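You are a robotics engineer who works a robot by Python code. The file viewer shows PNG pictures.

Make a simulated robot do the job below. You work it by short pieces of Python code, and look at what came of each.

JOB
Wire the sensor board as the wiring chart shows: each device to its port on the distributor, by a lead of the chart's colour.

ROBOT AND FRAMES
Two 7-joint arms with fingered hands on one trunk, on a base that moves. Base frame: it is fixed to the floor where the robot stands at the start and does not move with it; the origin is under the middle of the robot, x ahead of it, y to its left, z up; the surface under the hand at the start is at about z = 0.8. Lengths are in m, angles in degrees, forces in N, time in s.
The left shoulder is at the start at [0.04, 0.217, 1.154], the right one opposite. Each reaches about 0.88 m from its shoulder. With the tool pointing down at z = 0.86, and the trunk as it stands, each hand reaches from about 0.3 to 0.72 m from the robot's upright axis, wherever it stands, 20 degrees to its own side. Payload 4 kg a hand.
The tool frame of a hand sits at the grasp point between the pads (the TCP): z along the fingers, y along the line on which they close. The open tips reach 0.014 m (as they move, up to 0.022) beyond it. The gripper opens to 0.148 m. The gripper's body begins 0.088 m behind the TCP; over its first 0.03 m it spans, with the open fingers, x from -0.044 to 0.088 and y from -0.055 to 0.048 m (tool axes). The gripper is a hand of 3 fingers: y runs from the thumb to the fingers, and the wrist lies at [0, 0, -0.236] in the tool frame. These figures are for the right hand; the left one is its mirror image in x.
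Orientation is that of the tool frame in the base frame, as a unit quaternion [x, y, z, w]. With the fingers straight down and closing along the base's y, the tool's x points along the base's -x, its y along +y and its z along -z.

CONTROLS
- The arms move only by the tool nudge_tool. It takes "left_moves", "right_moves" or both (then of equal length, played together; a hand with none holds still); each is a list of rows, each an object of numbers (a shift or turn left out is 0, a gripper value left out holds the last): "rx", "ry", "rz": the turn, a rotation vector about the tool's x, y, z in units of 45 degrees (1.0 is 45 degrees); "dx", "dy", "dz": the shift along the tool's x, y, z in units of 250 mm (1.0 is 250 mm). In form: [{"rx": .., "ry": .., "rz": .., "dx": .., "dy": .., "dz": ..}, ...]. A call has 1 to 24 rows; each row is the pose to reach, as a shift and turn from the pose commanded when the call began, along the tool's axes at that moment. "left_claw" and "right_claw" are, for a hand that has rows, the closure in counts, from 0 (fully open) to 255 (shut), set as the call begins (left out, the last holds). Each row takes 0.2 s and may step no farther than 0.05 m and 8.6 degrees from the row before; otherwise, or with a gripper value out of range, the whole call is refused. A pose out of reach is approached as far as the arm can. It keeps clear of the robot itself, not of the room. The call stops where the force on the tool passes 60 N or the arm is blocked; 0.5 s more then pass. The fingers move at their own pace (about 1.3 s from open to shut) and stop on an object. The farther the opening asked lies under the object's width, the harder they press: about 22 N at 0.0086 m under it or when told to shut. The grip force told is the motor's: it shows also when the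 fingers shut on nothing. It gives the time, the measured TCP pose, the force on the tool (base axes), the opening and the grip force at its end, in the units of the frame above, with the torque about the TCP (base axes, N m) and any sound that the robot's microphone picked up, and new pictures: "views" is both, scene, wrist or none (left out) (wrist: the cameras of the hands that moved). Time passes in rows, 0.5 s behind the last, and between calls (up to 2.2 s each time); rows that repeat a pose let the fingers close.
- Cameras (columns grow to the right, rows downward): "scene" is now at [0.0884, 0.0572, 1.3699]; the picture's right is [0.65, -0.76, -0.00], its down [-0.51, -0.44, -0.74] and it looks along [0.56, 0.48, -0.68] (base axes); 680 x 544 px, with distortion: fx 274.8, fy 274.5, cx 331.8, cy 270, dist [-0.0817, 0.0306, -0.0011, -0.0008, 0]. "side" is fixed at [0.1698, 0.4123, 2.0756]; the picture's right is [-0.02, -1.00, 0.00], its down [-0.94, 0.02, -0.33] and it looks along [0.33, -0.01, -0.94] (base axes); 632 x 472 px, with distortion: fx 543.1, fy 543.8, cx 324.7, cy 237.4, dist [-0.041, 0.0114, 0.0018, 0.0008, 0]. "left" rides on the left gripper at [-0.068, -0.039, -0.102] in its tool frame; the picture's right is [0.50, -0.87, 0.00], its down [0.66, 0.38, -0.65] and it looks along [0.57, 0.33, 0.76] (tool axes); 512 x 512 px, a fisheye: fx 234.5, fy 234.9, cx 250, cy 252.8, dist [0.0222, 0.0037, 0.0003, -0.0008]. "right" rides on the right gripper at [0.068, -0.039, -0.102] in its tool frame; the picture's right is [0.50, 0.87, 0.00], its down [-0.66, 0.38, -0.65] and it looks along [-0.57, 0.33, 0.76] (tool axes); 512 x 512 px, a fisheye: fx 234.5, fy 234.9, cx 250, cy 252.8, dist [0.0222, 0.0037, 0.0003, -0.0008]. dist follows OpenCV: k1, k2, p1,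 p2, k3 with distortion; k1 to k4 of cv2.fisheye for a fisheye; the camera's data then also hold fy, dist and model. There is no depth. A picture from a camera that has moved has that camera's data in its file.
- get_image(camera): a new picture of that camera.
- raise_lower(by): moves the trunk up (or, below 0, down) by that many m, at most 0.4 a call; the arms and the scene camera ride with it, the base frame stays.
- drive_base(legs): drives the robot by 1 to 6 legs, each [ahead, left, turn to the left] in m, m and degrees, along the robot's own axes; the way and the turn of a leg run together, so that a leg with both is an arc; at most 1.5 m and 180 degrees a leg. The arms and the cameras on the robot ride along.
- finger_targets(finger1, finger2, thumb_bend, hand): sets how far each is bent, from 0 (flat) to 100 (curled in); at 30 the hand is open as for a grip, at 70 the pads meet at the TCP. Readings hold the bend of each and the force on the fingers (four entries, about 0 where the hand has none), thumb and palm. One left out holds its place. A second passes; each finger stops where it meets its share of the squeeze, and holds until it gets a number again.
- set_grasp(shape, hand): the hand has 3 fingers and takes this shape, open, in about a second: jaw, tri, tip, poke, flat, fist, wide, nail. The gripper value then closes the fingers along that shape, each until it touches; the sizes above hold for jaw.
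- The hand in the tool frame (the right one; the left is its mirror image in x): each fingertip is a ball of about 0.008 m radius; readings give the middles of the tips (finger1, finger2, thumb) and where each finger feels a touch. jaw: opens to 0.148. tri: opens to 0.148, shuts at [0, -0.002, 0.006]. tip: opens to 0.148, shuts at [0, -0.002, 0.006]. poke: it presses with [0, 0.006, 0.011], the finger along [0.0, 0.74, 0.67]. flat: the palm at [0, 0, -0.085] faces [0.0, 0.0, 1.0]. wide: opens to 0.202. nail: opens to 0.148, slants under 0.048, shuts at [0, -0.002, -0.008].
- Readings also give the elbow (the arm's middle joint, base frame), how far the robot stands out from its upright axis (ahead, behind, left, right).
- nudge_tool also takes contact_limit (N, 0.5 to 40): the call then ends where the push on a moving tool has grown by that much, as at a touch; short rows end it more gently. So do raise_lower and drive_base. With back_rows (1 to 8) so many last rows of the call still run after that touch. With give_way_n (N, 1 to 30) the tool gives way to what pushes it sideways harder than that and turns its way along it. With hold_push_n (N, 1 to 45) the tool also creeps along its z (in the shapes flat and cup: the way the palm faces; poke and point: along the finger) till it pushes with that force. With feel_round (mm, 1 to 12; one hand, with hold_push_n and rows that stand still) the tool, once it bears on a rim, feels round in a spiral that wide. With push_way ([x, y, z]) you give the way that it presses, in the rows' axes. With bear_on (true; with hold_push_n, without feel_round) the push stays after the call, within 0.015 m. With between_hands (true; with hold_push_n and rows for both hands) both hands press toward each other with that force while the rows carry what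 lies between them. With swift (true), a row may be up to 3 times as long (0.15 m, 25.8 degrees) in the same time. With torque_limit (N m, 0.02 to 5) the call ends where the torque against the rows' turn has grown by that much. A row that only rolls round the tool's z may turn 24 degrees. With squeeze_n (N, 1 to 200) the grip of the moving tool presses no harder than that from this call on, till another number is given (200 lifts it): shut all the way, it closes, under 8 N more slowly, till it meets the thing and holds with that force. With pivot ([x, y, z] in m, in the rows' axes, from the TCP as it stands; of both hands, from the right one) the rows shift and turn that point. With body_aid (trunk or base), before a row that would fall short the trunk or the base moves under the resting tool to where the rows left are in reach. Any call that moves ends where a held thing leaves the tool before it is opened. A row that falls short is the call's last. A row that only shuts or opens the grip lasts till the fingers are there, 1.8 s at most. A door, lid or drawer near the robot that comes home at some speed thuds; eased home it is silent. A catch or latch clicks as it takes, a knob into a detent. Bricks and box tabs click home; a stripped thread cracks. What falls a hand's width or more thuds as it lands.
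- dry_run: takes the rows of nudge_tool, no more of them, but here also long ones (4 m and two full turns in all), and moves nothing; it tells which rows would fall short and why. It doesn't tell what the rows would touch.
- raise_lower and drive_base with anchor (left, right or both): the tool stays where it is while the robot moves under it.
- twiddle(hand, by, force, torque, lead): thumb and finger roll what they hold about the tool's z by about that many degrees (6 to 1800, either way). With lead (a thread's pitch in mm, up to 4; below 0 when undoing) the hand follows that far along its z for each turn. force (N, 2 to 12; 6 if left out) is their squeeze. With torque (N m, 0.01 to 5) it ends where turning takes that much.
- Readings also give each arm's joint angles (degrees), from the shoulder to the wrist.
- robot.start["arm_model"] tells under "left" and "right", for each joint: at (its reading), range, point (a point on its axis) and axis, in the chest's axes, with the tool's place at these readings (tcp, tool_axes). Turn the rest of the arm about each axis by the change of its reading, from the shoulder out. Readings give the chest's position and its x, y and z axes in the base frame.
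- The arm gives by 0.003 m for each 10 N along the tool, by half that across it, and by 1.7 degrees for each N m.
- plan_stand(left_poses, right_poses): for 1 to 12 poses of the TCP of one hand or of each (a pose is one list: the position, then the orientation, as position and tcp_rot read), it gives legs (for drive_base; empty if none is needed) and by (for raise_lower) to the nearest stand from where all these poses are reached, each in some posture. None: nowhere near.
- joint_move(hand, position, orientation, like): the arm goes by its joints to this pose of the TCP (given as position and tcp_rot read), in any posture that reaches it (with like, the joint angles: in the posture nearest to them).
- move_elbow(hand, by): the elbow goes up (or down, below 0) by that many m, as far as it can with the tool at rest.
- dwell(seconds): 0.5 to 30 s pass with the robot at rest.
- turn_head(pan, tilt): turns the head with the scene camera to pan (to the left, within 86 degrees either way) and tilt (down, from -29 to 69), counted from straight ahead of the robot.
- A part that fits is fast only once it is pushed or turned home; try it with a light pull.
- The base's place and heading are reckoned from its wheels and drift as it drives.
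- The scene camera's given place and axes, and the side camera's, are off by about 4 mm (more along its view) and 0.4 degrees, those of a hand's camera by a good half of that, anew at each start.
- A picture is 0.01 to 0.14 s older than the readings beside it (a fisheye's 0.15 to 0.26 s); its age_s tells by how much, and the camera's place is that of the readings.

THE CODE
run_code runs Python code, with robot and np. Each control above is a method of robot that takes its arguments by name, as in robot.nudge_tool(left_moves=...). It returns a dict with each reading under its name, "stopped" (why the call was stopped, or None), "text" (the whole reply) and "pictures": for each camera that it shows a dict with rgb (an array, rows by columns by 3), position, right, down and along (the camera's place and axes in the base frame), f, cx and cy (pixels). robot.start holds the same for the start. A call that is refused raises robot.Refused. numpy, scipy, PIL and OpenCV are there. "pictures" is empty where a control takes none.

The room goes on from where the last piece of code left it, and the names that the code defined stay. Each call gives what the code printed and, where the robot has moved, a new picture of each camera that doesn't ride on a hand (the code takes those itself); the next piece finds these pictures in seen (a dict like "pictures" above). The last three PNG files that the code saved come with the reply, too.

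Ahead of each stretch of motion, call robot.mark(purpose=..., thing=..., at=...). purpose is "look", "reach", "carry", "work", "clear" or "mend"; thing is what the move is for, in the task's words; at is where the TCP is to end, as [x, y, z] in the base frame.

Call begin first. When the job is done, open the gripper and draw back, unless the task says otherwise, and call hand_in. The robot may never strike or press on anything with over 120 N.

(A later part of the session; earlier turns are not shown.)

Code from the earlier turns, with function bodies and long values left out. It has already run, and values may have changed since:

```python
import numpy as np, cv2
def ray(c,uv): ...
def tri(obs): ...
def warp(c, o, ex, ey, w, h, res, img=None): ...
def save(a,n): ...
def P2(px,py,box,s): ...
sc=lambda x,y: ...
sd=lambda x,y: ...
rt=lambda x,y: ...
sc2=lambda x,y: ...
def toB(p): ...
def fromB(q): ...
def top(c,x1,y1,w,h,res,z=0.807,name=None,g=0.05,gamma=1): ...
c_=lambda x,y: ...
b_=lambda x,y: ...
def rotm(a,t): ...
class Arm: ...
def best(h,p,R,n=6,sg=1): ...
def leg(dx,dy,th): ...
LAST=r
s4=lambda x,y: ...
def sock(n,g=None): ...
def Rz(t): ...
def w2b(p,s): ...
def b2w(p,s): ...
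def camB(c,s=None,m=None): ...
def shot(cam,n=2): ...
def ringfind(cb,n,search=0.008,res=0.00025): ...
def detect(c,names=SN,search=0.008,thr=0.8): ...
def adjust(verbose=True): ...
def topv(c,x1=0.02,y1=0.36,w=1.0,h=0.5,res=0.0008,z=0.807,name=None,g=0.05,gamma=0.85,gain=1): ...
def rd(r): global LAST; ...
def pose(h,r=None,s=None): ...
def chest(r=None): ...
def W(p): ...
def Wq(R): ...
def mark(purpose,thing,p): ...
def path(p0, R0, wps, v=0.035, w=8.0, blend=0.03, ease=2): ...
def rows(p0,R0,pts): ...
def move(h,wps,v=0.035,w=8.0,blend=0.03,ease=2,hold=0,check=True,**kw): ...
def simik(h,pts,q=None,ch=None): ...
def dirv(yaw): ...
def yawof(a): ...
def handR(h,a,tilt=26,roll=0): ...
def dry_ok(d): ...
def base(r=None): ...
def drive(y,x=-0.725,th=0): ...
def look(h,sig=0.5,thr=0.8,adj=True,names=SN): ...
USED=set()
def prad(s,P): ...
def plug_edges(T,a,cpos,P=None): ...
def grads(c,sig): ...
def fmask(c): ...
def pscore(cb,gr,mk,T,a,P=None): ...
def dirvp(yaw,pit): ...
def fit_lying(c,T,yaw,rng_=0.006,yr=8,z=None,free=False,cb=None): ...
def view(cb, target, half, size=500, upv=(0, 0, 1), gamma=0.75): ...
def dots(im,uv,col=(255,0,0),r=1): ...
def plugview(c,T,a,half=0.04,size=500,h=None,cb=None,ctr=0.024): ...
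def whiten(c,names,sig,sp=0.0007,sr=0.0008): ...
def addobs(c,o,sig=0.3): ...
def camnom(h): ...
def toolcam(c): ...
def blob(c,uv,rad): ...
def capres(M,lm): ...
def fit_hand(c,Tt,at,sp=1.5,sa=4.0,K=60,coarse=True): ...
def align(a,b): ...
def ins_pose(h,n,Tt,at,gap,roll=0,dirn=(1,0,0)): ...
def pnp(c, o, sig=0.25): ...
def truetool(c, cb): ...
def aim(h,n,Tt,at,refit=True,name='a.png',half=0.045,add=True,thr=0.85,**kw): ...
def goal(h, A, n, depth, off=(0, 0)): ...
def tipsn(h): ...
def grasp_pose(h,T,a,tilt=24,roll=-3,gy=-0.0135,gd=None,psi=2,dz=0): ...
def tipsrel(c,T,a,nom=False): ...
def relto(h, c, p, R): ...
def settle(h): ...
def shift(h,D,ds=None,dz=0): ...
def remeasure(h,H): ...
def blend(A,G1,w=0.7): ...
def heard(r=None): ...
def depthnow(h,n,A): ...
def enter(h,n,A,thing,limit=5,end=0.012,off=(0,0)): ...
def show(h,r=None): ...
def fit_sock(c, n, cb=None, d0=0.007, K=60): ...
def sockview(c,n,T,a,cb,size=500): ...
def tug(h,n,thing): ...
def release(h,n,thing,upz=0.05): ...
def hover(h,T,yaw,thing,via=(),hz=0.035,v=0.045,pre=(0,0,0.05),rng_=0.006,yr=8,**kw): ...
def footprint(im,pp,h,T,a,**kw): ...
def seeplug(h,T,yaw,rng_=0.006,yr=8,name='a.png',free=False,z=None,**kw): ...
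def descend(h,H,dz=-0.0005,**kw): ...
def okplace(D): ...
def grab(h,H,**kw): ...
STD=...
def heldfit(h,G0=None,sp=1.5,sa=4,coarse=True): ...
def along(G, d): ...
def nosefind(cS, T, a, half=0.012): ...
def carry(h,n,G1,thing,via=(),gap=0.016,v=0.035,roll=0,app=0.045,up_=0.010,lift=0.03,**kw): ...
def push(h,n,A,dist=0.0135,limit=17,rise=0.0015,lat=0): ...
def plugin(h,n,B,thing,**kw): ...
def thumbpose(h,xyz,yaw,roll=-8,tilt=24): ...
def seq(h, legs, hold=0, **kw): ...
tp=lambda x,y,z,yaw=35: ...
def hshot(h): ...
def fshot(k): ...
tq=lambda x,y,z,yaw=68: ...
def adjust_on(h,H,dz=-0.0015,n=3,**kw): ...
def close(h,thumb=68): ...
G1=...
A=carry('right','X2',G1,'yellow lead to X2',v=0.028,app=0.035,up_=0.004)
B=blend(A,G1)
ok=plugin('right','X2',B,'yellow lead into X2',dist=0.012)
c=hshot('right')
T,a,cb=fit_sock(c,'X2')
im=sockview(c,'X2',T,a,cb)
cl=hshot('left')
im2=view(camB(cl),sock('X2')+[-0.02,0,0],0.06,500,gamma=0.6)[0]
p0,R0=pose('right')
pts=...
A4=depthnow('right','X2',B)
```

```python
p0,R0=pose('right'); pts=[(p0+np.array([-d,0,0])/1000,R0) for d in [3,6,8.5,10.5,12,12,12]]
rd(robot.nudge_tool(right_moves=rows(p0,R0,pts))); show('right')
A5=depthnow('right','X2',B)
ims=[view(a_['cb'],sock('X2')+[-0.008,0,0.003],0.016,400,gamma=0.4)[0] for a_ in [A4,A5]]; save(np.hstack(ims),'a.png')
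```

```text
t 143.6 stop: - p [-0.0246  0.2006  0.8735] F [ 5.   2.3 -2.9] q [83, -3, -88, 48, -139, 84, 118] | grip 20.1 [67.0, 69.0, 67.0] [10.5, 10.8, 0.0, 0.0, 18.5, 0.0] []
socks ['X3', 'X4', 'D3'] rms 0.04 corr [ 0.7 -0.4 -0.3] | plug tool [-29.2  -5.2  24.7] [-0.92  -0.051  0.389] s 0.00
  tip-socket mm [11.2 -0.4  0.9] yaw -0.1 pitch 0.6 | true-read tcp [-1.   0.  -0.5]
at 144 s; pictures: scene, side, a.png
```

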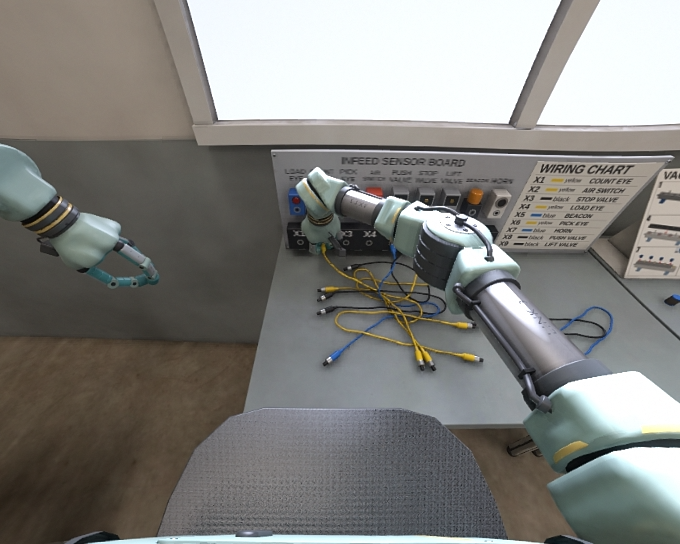

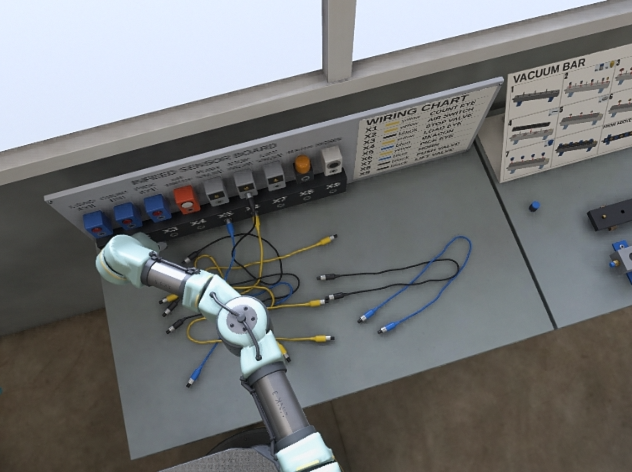

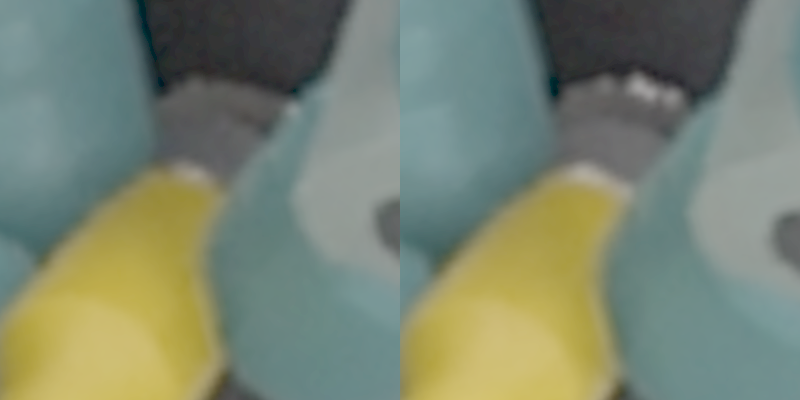

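```python
import inspect
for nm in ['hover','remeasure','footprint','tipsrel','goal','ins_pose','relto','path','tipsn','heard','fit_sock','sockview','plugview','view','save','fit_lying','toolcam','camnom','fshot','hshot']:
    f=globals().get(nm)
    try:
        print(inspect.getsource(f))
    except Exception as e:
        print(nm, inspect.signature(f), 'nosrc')
import subprocess
print(subprocess.run("grep -n -A14 -E '^def (move|path|grasp_pose|handR|aim|ins_pose|goal)\\(' /workdir/runs/start0/lib*.py | cut -d: -f3- | head -150",shell=True,capture_output=True,text=True).stdout[:3000])
```

```text
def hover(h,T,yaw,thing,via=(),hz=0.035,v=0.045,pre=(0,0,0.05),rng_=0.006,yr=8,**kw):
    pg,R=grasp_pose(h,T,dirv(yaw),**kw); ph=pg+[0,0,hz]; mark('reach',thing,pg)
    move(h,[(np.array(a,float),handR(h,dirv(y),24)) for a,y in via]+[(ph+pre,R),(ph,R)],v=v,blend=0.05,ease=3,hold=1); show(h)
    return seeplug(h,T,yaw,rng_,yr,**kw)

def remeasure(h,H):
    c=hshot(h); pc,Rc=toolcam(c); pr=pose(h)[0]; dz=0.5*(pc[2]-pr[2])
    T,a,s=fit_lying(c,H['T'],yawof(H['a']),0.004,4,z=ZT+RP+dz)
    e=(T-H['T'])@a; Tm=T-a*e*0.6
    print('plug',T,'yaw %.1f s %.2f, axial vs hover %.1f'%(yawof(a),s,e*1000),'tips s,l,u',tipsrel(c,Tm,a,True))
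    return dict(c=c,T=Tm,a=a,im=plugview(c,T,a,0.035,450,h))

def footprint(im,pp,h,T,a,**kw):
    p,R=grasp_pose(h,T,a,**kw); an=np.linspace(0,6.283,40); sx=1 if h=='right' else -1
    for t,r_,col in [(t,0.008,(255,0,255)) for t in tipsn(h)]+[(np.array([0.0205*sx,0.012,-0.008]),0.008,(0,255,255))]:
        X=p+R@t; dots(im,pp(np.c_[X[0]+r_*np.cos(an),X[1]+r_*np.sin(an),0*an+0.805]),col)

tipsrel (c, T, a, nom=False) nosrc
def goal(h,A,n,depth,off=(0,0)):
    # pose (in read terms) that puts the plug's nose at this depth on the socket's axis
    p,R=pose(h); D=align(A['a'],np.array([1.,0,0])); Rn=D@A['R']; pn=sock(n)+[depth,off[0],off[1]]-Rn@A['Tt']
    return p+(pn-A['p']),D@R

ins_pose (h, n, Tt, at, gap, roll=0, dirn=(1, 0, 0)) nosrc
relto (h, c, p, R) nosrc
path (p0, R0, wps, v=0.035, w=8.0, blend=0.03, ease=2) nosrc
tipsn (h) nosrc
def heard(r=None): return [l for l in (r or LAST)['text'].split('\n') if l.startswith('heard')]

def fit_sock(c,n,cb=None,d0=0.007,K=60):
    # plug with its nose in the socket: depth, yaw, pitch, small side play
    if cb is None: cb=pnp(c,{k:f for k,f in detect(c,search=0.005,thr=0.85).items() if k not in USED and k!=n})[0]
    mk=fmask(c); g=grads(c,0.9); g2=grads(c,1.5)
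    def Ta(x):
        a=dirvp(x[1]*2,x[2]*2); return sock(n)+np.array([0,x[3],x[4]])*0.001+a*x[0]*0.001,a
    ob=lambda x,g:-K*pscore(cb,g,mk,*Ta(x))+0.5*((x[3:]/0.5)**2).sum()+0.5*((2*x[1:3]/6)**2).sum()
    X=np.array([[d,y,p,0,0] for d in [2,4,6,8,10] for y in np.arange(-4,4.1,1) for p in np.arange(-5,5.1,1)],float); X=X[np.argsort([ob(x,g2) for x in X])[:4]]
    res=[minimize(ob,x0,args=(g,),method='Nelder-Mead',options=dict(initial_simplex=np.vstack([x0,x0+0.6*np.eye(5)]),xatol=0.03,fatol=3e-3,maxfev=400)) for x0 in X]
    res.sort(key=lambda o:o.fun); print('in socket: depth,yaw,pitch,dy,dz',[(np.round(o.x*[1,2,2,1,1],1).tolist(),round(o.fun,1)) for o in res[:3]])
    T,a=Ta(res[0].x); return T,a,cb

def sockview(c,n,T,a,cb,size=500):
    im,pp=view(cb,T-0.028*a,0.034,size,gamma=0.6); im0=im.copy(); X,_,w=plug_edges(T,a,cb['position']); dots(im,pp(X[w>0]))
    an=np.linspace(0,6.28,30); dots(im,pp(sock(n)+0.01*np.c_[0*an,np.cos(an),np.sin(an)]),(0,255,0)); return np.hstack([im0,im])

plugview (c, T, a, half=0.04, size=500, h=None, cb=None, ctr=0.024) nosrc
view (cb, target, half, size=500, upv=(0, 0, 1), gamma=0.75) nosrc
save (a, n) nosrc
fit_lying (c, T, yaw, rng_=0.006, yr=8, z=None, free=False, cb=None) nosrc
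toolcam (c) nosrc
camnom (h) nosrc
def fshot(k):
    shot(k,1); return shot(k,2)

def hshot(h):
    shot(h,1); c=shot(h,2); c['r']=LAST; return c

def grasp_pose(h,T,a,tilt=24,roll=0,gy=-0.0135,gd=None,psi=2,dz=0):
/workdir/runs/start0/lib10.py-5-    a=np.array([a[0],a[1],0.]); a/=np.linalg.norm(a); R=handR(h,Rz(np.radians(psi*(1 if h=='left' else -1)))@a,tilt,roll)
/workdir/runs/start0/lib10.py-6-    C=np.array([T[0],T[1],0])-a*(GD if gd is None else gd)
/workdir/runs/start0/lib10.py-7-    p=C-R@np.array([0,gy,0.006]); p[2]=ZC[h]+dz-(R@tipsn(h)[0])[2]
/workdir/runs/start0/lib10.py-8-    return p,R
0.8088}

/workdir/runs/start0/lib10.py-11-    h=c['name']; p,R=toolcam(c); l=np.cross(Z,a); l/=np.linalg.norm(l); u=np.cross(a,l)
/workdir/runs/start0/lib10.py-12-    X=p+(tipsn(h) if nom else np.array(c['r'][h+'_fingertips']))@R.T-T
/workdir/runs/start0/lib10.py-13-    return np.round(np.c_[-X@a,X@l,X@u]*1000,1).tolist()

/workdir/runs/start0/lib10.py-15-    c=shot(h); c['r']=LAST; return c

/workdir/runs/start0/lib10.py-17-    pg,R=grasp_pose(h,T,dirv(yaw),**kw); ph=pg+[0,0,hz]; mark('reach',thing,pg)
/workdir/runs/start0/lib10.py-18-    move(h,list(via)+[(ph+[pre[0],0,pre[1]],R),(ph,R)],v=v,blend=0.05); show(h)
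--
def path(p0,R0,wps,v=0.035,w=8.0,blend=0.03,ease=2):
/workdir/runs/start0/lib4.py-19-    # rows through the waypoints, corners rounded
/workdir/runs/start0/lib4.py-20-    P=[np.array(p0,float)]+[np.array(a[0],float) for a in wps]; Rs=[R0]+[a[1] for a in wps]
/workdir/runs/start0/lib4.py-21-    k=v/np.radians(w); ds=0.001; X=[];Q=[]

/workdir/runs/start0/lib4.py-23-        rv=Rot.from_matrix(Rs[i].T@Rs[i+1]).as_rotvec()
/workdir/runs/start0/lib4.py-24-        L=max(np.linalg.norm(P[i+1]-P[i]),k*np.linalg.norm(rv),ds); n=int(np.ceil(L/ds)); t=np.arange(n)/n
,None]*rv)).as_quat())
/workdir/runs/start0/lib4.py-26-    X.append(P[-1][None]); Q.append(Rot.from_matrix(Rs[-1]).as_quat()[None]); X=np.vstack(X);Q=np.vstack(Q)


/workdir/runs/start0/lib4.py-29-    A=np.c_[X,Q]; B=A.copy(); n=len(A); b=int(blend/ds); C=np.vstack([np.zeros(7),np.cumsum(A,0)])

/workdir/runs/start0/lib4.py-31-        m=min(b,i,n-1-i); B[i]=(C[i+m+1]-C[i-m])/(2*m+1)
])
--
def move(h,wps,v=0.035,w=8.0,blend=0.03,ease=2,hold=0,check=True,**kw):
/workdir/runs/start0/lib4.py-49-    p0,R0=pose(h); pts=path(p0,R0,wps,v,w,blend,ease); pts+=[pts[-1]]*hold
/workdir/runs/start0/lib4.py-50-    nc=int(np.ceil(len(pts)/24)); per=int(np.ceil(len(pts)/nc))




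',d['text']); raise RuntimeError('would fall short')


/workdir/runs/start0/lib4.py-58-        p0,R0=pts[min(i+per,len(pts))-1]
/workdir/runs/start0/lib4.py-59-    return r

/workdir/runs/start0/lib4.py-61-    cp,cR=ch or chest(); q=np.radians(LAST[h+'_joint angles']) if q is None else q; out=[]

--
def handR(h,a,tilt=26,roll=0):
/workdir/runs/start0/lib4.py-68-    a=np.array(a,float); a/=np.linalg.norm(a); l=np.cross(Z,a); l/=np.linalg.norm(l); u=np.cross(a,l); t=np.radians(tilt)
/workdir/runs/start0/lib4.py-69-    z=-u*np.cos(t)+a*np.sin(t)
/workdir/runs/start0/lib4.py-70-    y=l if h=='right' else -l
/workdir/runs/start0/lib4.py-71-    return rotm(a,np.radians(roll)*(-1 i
at 144 s; pictures: none, as the robot has not moved
```

```python
show('right')
cS=fshot('scene'); topv(cS,0.03,0.36,0.72,0.5,0.0007,name='b.png')
c=hshot('right'); save(c['rgb'],'a.png')
save(cS['rgb'],'c.png')
```

```text
t 143.6 stop: - p [-0.0246  0.2006  0.8735] F [ 5.   2.3 -2.9] q [83, -3, -88, 48, -139, 84, 118] | grip 20.1 [67.0, 69.0, 67.0] [10.5, 10.8, 0.0, 0.0, 18.5, 0.0] []
at 144 s; pictures: b.png, a.png, c.png
```

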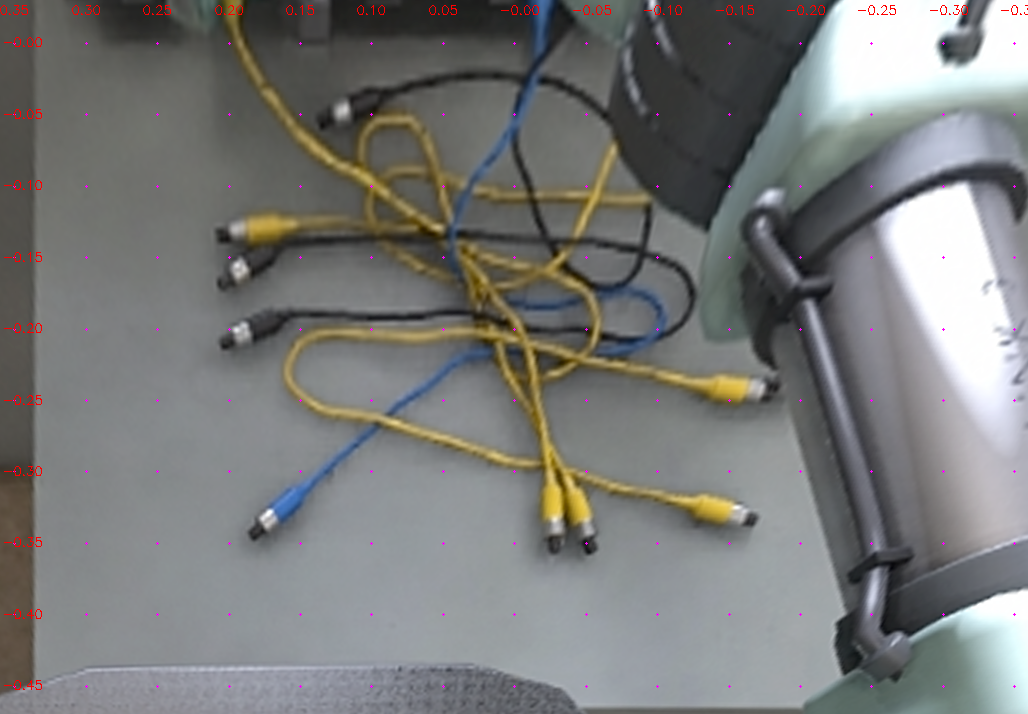

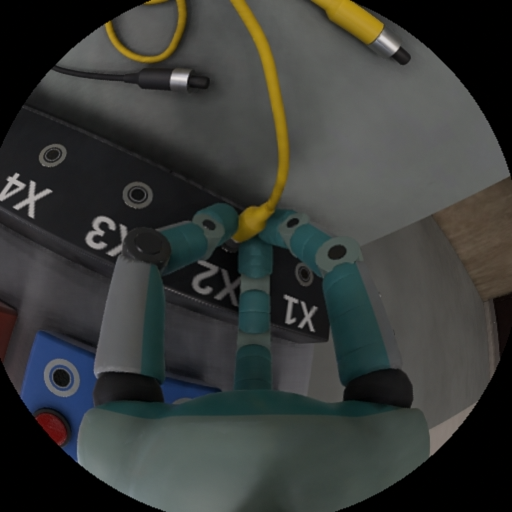

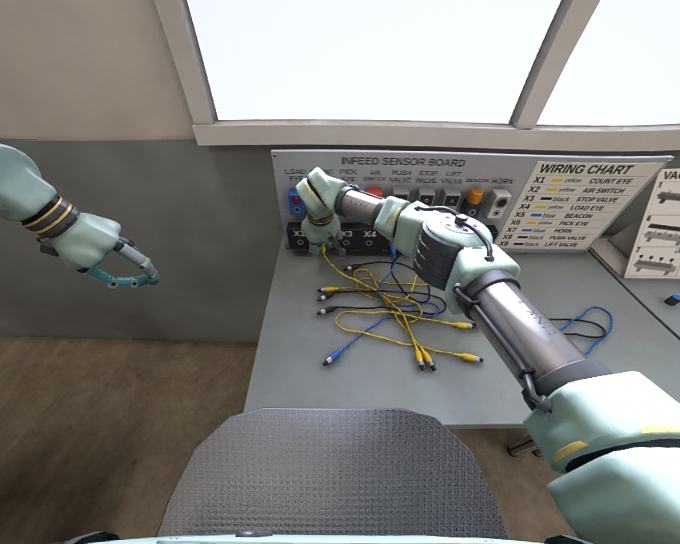

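```python
h='right'; p0,R0=pose(h); mark('work','yellow lead in X2',p0)
pts=[(p0+np.array([0,0.0006,-0.0007]),R0),(p0+np.array([0,0.0012,-0.0014]),R0),(p0+np.array([0,0.0012,-0.0014]),R0),(p0+np.array([0,0.0012,-0.0014]),R0)]
rd(robot.nudge_tool(right_moves=rows(p0,R0,pts))); show(h); print(LAST['text'])
```

```text
t 144.5 stop: - p [-0.0248  0.2007  0.8732] F [ 5.3  1.3 -0.9] q [83, -3, -88, 48, -139, 84, 118] | grip 20.0 [67.0, 69.0, 67.0] [10.3, 10.5, 0.0, 0.0, 19.2, 0.1] []
clock: 144.5
left_position: [0.2421, 1.0713, 1.0003]
left_tcp_rot: [0.898, -0.403, 0.159, 0.073]
left_force: [0.2, 0.1, 0.2]
left_mean force: [-0.24, 0.16, 0.08]
left_torque: [-0.02, -0.03, -0.02]
left_width: 0.0164
left_grasp_force: 0.0
left_shape: fingers
left_bend: [74.0, 69.0, 55.0]
left_finger forces: [0.0, 0.0, 0.0, 0.0, 0.0, 0.0]
left_fingertips: [[-0.0036, -0.0055, 0.0023], [0.0069, 0.0047, 0.0066], [0.0001, -0.0362, 0.0059]]
left_joint angles: [93.7, 73.5, -81.1, 108.1, -106.5, 100.9, 29.8]
left_elbow: [-0.08, 1.1893, 1.1628]
right_position: [0.5714, 0.8333, 0.8732]
right_tcp_rot: [-0.158, 0.966, 0.035, 0.202]
right_force: [5.2, 2.8, -1.3]
right_mean force: [4.75, 2.73, -0.91]
right_torque: [0.0, -0.05, 0.09]
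right_width: 0.011
right_grasp_force: 20.0
right_shape: fingers
right_bend: [67.0, 69.0, 67.0]
right_finger forces: [10.3, 10.5, 0.0, 0.0, 19.2, 0.1]
right_fingertips: [[0.0089, 0.0074, 0.0087], [-0.0069, 0.0072, 0.0074], [-0.0003, -0.0172, 0.0073]]
right_touch: [[0.0083, 0.0033, 0.0074], [-0.0071, 0.0021, 0.0129], [0.0018, -0.012, 0.008]]
right_joint angles: [83.1, -2.9, -88.4, 47.8, -139.3, 84.3, 117.6]
right_elbow: [0.3399, 0.5533, 1.111]
right joints allow a turn about the tool's z of: [60.0, -290.0]
trunk travel left (down, up): [-0.325, 0.181]
robot x, y, heading: [-0.0939, 0.6058, 16.1]
stands out: [0.731, 0.276, 0.63, 0.276]
chest position: [-0.0859, 0.6092, 1.1531]
chest axes: [[0.9605, 0.2781, -0.0056], [-0.2781, 0.9605, -0.0024], [0.0047, 0.0039, 1.0]]
head pan, tilt: [0.1, 45.1]
at 145 s; pictures: scene, side
```

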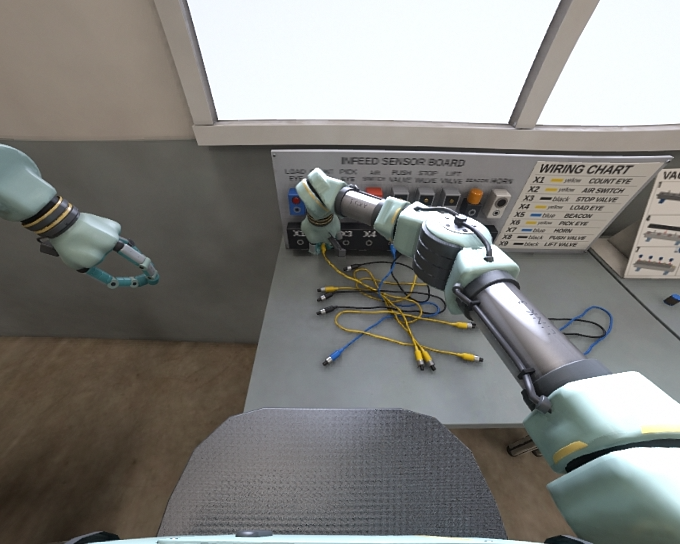

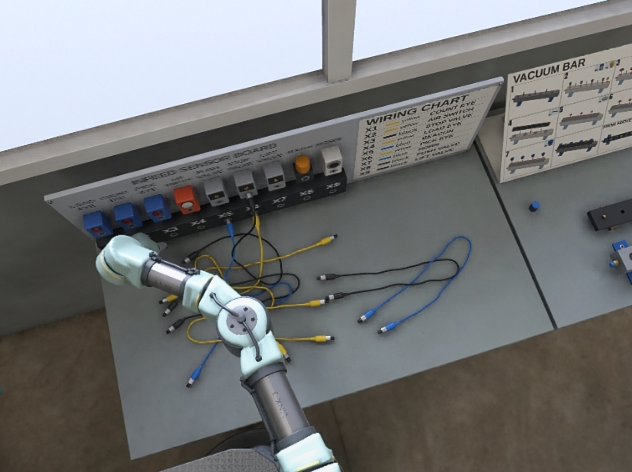

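```python
p0,R0=pose(h); mark('clear','yellow lead in X2',p0+[-0.04,0,0.05]); y=R0[:,1]
pts=[(p0+np.array([0.0013,0,0])+y*0.001,R0),(p0+np.array([0.0026,0,0])+y*0.002,R0)]
rd(robot.nudge_tool(right_moves=rows(p0,R0,pts))); show(h)
im=release(h,'X2','yellow lead in X2',0.05); save(im,'a.png')
c=hshot(h); save(c['rgb'],'c.png')
topv(c,0.01,0.25,0.3,0.22,0.0003,g=0.02,z=0.805,name='b.png')
```

```text
t 145.3 stop: - p [-0.0246  0.2019  0.8728] F [-0.3 -1.7  0.4] q [83, -4, -88, 46, -139, 84, 117] | grip 20.4 [67.0, 69.0, 66.0] [10.0, 9.9, 0.0, 0.0, 21.5, 0.0] []
t 147.3 stop: - p [-0.0273  0.2023  0.871 ] F [-0.1  0.6 -0. ] q [83, -4, -88, 46, -139, 84, 117] | grip 0.0 [69.0, 70.0, 55.0] [0.0, 0.0, 0.0, 0.1, 0.0, 0.1] []
[[0.0069, 0.005, 0.0058], [-0.007, 0.0041, 0.0064], [0.0002, -0.036, 0.0062]]
t 148.9 stop: - p [-0.0675  0.2104  0.9224] F [-0.8 -0.6  0.6] q [88, 2, -90, 65, -140, 93, 125] | grip 0.1 [69.0, 70.0, 55.0] [0.0, 0.0, 0.0, 0.0, 0.0, 0.0] []
[[0.0069, 0.005, 0.0058], [-0.007, 0.0041, 0.0064], [0.0002, -0.036, 0.0062]]
in socket: depth,yaw,pitch,dy,dz [([4.1, 8.5, 1.0, -0.6, 0.2], np.float64(-187.8)), ([4.2, 8.7, 1.1, -0.5, 0.2], np.float64(-187.8)), ([4.1, 8.7, 1.0, -0.5, 0.2], np.float64(-187.8))]
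at 149 s; pictures: scene, side, a.png, c.png, b.png
```

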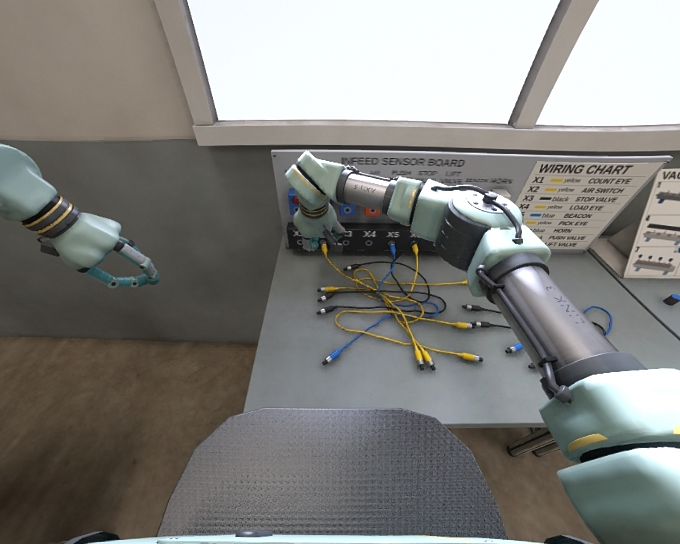

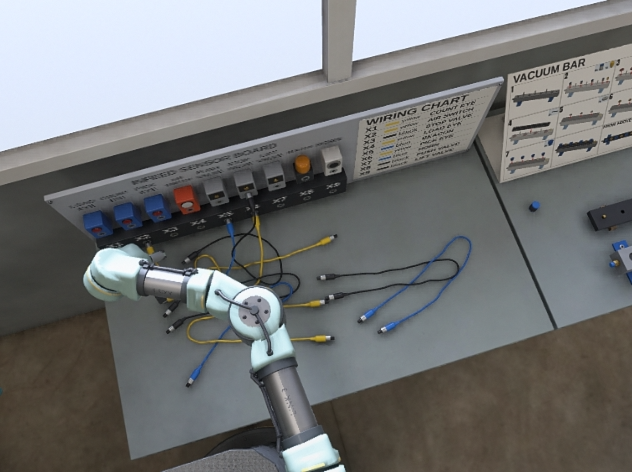

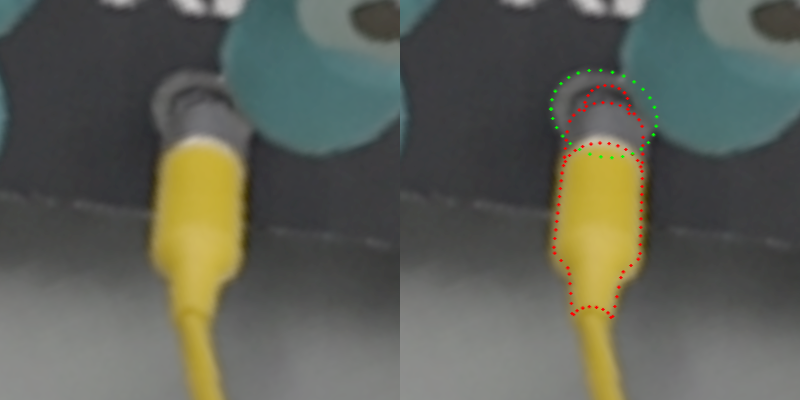

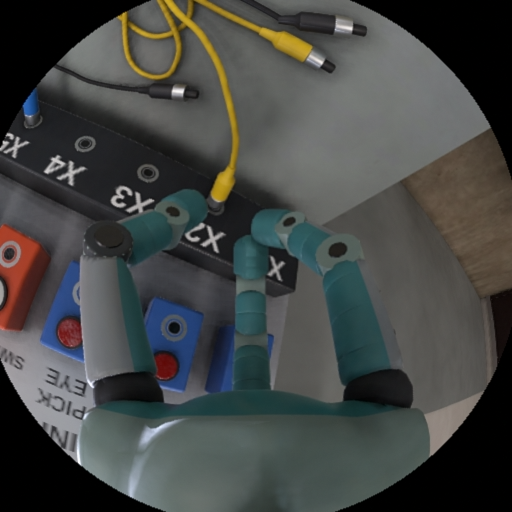

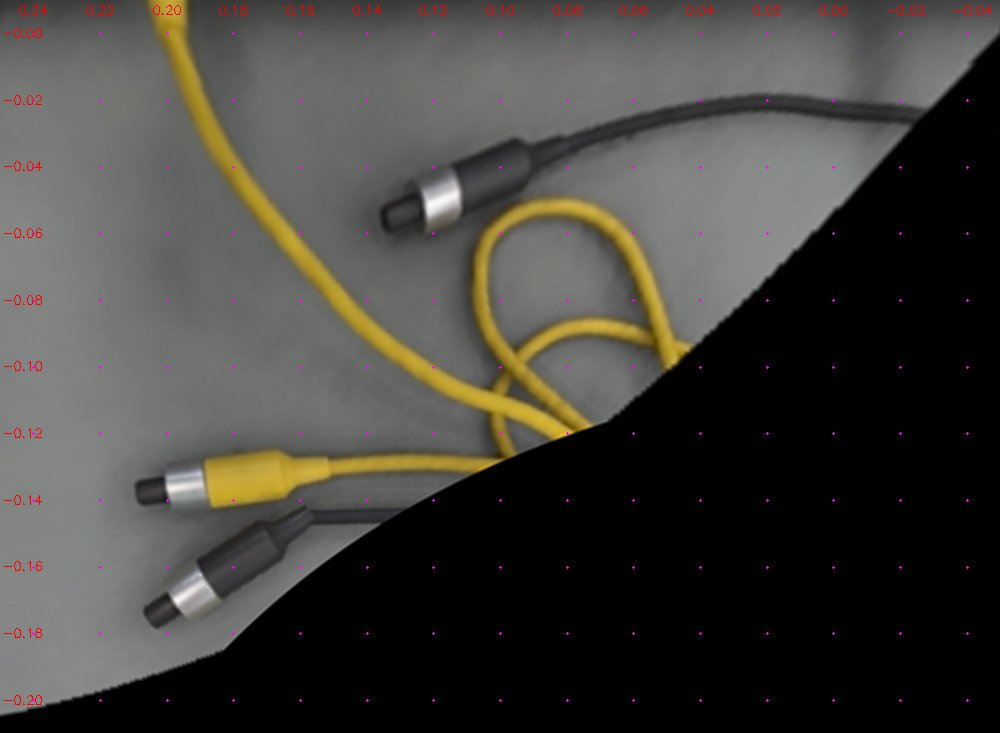

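```python
o={k:f for k,f in detect(c,search=0.005,thr=0.85).items() if k not in USED}; print(list(o)); cb=pnp(c,o)[0]; print(cb['position'])
ims=[]
for n in ['X2','X3','X5']:
    im,pp=view(cb,sock(n)+[-0.012,0,0],0.028,400,gamma=0.55); ims.append(im)
cS=fshot('scene'); ims2=[view(cS,sock(n)+[-0.012,0,0],0.035,400,gamma=0.55)[0] for n in ['X2','X5','X6']]
save(np.vstack([np.hstack(ims),np.hstack(ims2)]),'a.png')
for n in ['X2','X5']: fit_sock(c,n,cb)
```

```text
['X3', 'X4']
[-0.1674  0.165   0.9879]
in socket: depth,yaw,pitch,dy,dz [([4.2, 8.7, 1.1, -0.5, 0.2], np.float64(-192.0)), ([4.1, 8.7, 1.1, -0.5, 0.3], np.float64(-192.0)), ([4.1, 8.7, 1.0, -0.5, 0.2], np.float64(-192.0))]
in socket: depth,yaw,pitch,dy,dz [([6.5, -10.2, -7.6, 0.0, -0.2], np.float64(-126.5)), ([6.4, -6.2, -1.9, -0.1, 0.0], np.float64(-125.5)), ([6.5, -6.2, -2.0, -0.1, 0.0], np.float64(-125.5))]
at 149 s; pictures: a.png
```

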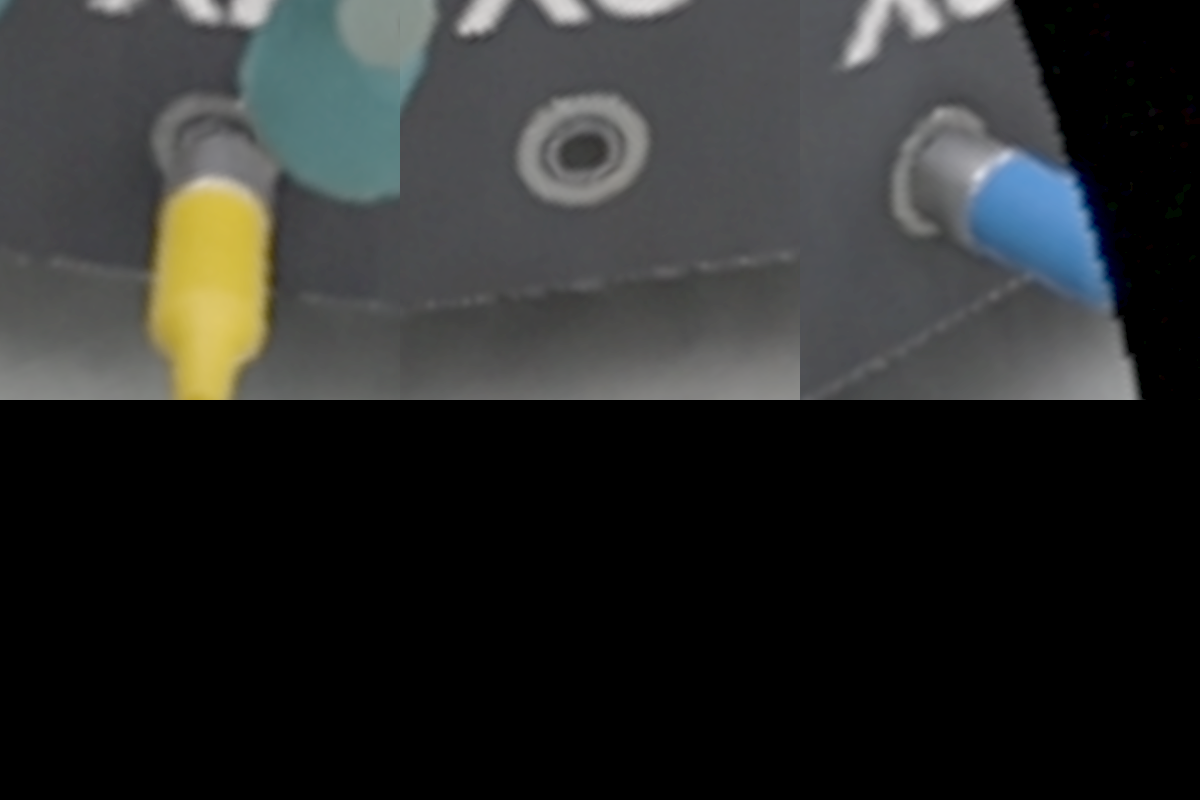

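```python
print(subprocess.run("ls -lat /workdir/runs/start0 | head -40; grep -n -A12 -E '^def (plugview|view|pnp|fit_lying|relto|ins_pose)\\(' /workdir/runs/start0/lib*.py | cut -d- -f3- | head -120",shell=True,capture_output=True,text=True).stdout[:9000])
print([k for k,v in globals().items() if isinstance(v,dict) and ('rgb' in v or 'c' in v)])
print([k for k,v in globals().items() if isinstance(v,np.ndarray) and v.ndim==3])
```

```text
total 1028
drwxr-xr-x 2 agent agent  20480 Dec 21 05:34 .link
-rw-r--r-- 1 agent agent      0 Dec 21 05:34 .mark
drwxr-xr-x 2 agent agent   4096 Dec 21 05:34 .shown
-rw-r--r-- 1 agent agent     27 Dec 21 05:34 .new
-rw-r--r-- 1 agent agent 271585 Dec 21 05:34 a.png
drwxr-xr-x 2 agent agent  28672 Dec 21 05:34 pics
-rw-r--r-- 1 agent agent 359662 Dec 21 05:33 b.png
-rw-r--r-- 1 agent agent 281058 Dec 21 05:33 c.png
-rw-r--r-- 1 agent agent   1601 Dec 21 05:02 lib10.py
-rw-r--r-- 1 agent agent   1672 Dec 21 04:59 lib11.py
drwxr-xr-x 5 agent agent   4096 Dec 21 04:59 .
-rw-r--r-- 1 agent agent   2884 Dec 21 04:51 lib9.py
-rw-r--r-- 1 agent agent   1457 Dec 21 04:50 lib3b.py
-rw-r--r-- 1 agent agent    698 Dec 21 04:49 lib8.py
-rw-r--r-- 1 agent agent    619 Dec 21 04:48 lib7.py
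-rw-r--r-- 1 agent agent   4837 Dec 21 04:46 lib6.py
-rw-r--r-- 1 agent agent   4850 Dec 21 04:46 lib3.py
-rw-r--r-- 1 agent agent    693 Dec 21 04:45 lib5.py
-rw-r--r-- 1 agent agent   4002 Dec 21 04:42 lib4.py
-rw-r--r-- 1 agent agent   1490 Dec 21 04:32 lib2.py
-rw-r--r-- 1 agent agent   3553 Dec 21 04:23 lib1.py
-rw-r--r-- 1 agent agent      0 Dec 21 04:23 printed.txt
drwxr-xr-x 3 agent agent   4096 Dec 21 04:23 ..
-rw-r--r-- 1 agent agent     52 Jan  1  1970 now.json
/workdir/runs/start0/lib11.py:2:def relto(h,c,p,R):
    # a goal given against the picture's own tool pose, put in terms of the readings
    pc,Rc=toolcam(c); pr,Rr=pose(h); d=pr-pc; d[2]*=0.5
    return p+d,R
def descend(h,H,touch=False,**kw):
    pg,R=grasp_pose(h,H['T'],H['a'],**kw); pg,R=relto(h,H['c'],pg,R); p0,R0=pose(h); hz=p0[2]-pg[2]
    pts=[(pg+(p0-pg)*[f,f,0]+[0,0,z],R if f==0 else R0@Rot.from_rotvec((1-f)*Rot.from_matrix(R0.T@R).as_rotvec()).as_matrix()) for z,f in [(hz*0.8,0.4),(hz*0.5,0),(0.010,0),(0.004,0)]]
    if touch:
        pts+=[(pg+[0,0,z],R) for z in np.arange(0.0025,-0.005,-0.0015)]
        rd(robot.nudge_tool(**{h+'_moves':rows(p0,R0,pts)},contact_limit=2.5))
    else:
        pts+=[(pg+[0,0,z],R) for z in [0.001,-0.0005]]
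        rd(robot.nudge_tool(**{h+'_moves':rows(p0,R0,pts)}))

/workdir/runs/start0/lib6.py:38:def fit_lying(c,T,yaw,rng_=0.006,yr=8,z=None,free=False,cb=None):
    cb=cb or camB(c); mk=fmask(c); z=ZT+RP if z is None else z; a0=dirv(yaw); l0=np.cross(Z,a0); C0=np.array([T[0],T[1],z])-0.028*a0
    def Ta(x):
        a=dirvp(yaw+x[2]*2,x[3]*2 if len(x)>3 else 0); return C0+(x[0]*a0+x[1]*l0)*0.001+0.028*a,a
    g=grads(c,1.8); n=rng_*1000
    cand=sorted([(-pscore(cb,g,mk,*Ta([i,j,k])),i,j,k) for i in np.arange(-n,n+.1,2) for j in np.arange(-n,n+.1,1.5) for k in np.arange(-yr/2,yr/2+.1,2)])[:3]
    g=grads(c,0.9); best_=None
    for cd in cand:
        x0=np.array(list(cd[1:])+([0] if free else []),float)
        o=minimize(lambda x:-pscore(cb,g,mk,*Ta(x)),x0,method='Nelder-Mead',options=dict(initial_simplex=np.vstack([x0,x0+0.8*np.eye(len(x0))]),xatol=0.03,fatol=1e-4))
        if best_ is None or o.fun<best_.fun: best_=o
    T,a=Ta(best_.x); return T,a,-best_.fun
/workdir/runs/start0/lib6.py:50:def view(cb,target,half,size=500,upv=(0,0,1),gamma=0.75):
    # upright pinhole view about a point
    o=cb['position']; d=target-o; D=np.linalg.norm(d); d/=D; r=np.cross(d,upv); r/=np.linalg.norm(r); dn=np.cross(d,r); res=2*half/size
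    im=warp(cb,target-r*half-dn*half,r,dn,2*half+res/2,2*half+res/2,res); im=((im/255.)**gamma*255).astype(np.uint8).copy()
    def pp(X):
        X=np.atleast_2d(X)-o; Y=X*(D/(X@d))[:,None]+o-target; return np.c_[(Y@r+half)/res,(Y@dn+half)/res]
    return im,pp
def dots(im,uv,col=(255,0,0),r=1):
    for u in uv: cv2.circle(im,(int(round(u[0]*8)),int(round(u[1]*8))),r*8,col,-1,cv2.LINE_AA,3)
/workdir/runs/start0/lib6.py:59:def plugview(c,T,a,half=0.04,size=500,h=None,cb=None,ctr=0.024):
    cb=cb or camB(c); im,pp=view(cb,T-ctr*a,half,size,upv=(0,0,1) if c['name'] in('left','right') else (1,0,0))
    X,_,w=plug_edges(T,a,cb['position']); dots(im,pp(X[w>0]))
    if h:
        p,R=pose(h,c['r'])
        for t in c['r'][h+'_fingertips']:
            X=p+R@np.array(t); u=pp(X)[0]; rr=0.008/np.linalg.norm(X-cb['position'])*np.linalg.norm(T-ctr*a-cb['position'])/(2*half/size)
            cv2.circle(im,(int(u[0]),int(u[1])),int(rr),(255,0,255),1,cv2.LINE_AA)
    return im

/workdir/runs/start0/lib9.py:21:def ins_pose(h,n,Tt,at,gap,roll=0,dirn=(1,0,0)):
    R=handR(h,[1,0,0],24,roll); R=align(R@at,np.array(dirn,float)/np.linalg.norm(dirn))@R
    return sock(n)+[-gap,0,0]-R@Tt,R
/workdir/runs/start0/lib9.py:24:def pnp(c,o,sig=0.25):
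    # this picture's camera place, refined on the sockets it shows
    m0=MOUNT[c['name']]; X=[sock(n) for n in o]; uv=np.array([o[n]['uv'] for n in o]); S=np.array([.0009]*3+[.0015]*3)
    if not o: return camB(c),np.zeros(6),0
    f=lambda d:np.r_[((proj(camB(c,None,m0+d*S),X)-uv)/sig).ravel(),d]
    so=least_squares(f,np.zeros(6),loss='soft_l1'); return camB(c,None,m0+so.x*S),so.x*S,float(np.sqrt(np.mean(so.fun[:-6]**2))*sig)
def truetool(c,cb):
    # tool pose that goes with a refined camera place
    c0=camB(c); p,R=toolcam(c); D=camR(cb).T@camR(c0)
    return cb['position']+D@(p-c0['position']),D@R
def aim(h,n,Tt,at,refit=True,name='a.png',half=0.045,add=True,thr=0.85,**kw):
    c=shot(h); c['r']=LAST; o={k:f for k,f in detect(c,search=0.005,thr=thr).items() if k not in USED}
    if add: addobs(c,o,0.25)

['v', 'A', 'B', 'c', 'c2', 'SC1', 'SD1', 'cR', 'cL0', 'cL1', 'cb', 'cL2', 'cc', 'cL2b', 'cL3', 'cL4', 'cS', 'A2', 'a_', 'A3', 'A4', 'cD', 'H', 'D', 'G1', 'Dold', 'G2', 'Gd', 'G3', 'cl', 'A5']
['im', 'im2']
at 149 s; pictures: none, as the robot has not moved
```

```python
def avgshot(k,n=6):
    cs=[shot(k) for i in range(n)]; c0=dict(cs[-1]); c0['rgb']=np.mean([x['rgb'].astype(float) for x in cs],0).astype(np.uint8); return c0
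cS=avgshot('scene'); cD=avgshot('side')
R_=[]
for cc in (cS,cD):
    cbb=camB(cc); row=[]
    for n in ['X2','X5','X6']:
        im,pp=view(cbb,sock(n)+[-0.02,0,0],0.04,400,gamma=0.55,upv=(1,0,0))
        X,_,w=plug_edges(sock(n)+[0.0075,0,0],np.array([1.,0,0]),cbb['position']); dots(im,pp(X[w>0])); row.append(im)
    R_.append(np.hstack(row))
save(np.vstack(R_),'a.png')
```

```text
at 149 s; pictures: a.png
```

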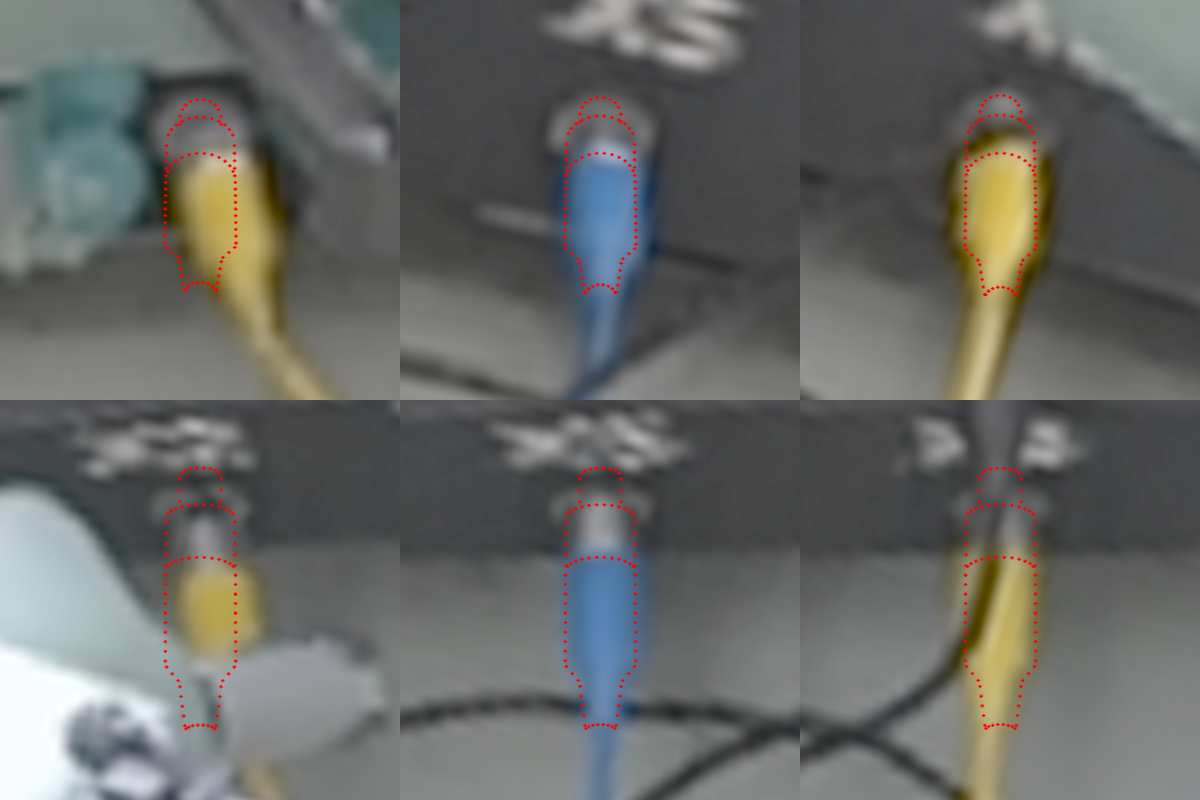

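```python
print('STD',STD)
for nm in ['G1','G2','G3','A','A2','A3','A4','A5','B']:
    v=globals()[nm]
    if 'Tt' in v: print(nm,np.round(v['Tt']*1000,1),np.round(v['at'],3),'T',v['T'],'yaw %.1f pitch %.1f'%(yawof(v['a']),np.degrees(np.arcsin(v['a'][2]))),v.get('p'))
Tt,at=STD['right']
for roll in (0,4):
    p,R=ins_pose('right','X2',Tt,at,-0.0042,roll); print(roll,p,np.round(R,3).tolist())
p0,R0=pose('right'); print(p0,np.round(R0,3).tolist())
print(toolcam(c)[0],truetool(c,cb)[0],pose('right',c['r'])[0])
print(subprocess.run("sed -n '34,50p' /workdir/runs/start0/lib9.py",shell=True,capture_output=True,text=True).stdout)
```

```text
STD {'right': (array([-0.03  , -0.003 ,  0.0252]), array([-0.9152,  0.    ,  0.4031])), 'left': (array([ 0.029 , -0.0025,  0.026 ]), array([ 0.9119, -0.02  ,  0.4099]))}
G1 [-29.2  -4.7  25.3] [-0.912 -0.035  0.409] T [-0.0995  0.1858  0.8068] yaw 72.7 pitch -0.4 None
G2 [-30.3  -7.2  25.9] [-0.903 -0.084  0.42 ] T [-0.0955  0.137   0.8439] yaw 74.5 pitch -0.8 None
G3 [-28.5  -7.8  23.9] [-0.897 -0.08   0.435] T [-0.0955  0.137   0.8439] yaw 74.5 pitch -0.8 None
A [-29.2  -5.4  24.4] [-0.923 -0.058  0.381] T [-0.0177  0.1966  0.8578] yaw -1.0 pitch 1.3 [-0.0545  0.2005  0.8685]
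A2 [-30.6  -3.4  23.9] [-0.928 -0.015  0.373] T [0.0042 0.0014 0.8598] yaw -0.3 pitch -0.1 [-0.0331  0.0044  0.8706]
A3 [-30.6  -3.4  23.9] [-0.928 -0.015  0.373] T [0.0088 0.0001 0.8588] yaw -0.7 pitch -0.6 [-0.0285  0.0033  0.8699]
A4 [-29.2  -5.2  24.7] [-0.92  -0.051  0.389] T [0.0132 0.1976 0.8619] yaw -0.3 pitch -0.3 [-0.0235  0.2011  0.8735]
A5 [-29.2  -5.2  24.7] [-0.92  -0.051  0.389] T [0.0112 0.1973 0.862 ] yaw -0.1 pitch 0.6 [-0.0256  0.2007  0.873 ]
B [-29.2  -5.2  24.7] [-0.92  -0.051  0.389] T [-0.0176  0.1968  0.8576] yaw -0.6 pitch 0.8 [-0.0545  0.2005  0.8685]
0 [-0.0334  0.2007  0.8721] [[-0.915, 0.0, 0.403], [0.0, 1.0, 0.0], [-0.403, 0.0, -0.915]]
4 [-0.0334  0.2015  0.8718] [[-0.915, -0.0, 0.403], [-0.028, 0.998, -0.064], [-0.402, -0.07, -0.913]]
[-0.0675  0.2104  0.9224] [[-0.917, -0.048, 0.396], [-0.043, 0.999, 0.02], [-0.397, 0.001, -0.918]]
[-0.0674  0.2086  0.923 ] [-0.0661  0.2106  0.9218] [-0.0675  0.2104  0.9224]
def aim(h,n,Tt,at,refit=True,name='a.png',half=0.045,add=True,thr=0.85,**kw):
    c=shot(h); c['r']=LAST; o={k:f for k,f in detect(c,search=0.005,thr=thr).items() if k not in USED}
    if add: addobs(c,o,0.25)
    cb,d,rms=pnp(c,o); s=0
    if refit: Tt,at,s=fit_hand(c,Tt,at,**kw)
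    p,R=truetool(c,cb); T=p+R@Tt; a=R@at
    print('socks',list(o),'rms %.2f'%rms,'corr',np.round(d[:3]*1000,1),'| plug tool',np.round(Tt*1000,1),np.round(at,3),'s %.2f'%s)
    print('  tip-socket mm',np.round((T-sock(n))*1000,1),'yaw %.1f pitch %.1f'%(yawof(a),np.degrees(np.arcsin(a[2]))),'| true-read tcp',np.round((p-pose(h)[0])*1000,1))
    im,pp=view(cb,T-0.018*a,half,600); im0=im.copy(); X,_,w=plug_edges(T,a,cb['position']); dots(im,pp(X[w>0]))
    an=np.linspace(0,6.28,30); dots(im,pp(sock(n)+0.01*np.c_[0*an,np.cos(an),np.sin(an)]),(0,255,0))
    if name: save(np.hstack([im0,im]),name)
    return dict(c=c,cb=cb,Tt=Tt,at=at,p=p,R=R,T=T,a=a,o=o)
at 149 s; pictures: none, as the robot has not moved
```

```python
R_=[]
for nm in ['A3','A4','A5']:
    v=globals()[nm]; n='X5' if nm=='A3' else 'X2'
    T,a,cb_=fit_sock(v['c'],n,v['cb']); R_.append(sockview(v['c'],n,T,a,cb_,330))
    print(nm,v['c']['r']['clock'],v['c']['r']['right_force'],v['c']['r'].get('right_touch'),v['c']['r']['right_fingertips'])
save(np.vstack(R_),'a.png')
```

```text
in socket: depth,yaw,pitch,dy,dz [([8.2, 2.6, 9.3, -0.8, -0.1], np.float64(-111.7)), ([8.2, 2.6, 9.4, -0.8, -0.1], np.float64(-111.7)), ([8.3, 2.6, 9.5, -0.8, -0.2], np.float64(-111.7))]
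A3 81.3 [-5.9, -2.9, 2.1] [[0.0097, 0.002, 0.0082], [-0.0057, 0.0017, 0.0137], [0.0006, -0.0131, 0.0099]] [[0.0102, 0.006, 0.0073], [-0.006, 0.0065, 0.0049], [-0.0006, -0.0172, 0.0083]]
in socket: depth,yaw,pitch,dy,dz [([3.9, 2.0, -7.5, -0.3, -0.2], np.float64(-138.9)), ([3.4, 2.7, -8.2, -0.3, -0.1], np.float64(-138.6)), ([3.1, 2.7, -8.4, -0.4, -0.1], np.float64(-138.6))]
A4 142.2 [-15.3, -4.4, 0.4] [[0.0085, 0.0029, 0.008], [-0.0053, 0.0027, 0.0127], [0.0011, -0.0117, 0.0086]] [[0.0096, 0.0081, 0.0083], [-0.0045, 0.007, 0.0063], [0.0, -0.0167, 0.0079]]
in socket: depth,yaw,pitch,dy,dz [([4.5, 2.2, -5.8, -0.3, -0.0], np.float64(-144.2)), ([4.5, 2.2, -5.8, -0.3, -0.0], np.float64(-144.2)), ([6.3, 1.4, -3.6, -0.2, 0.1], np.float64(-143.8))]
A5 143.6 [5.0, 3.2, -3.4] [[0.0088, 0.0025, 0.0059], [-0.0066, 0.0032, 0.0145], [0.0011, -0.0125, 0.0072]] [[0.0089, 0.0074, 0.0087], [-0.0069, 0.0072, 0.0074], [0.0, -0.0167, 0.0079]]
at 149 s; pictures: a.png
```

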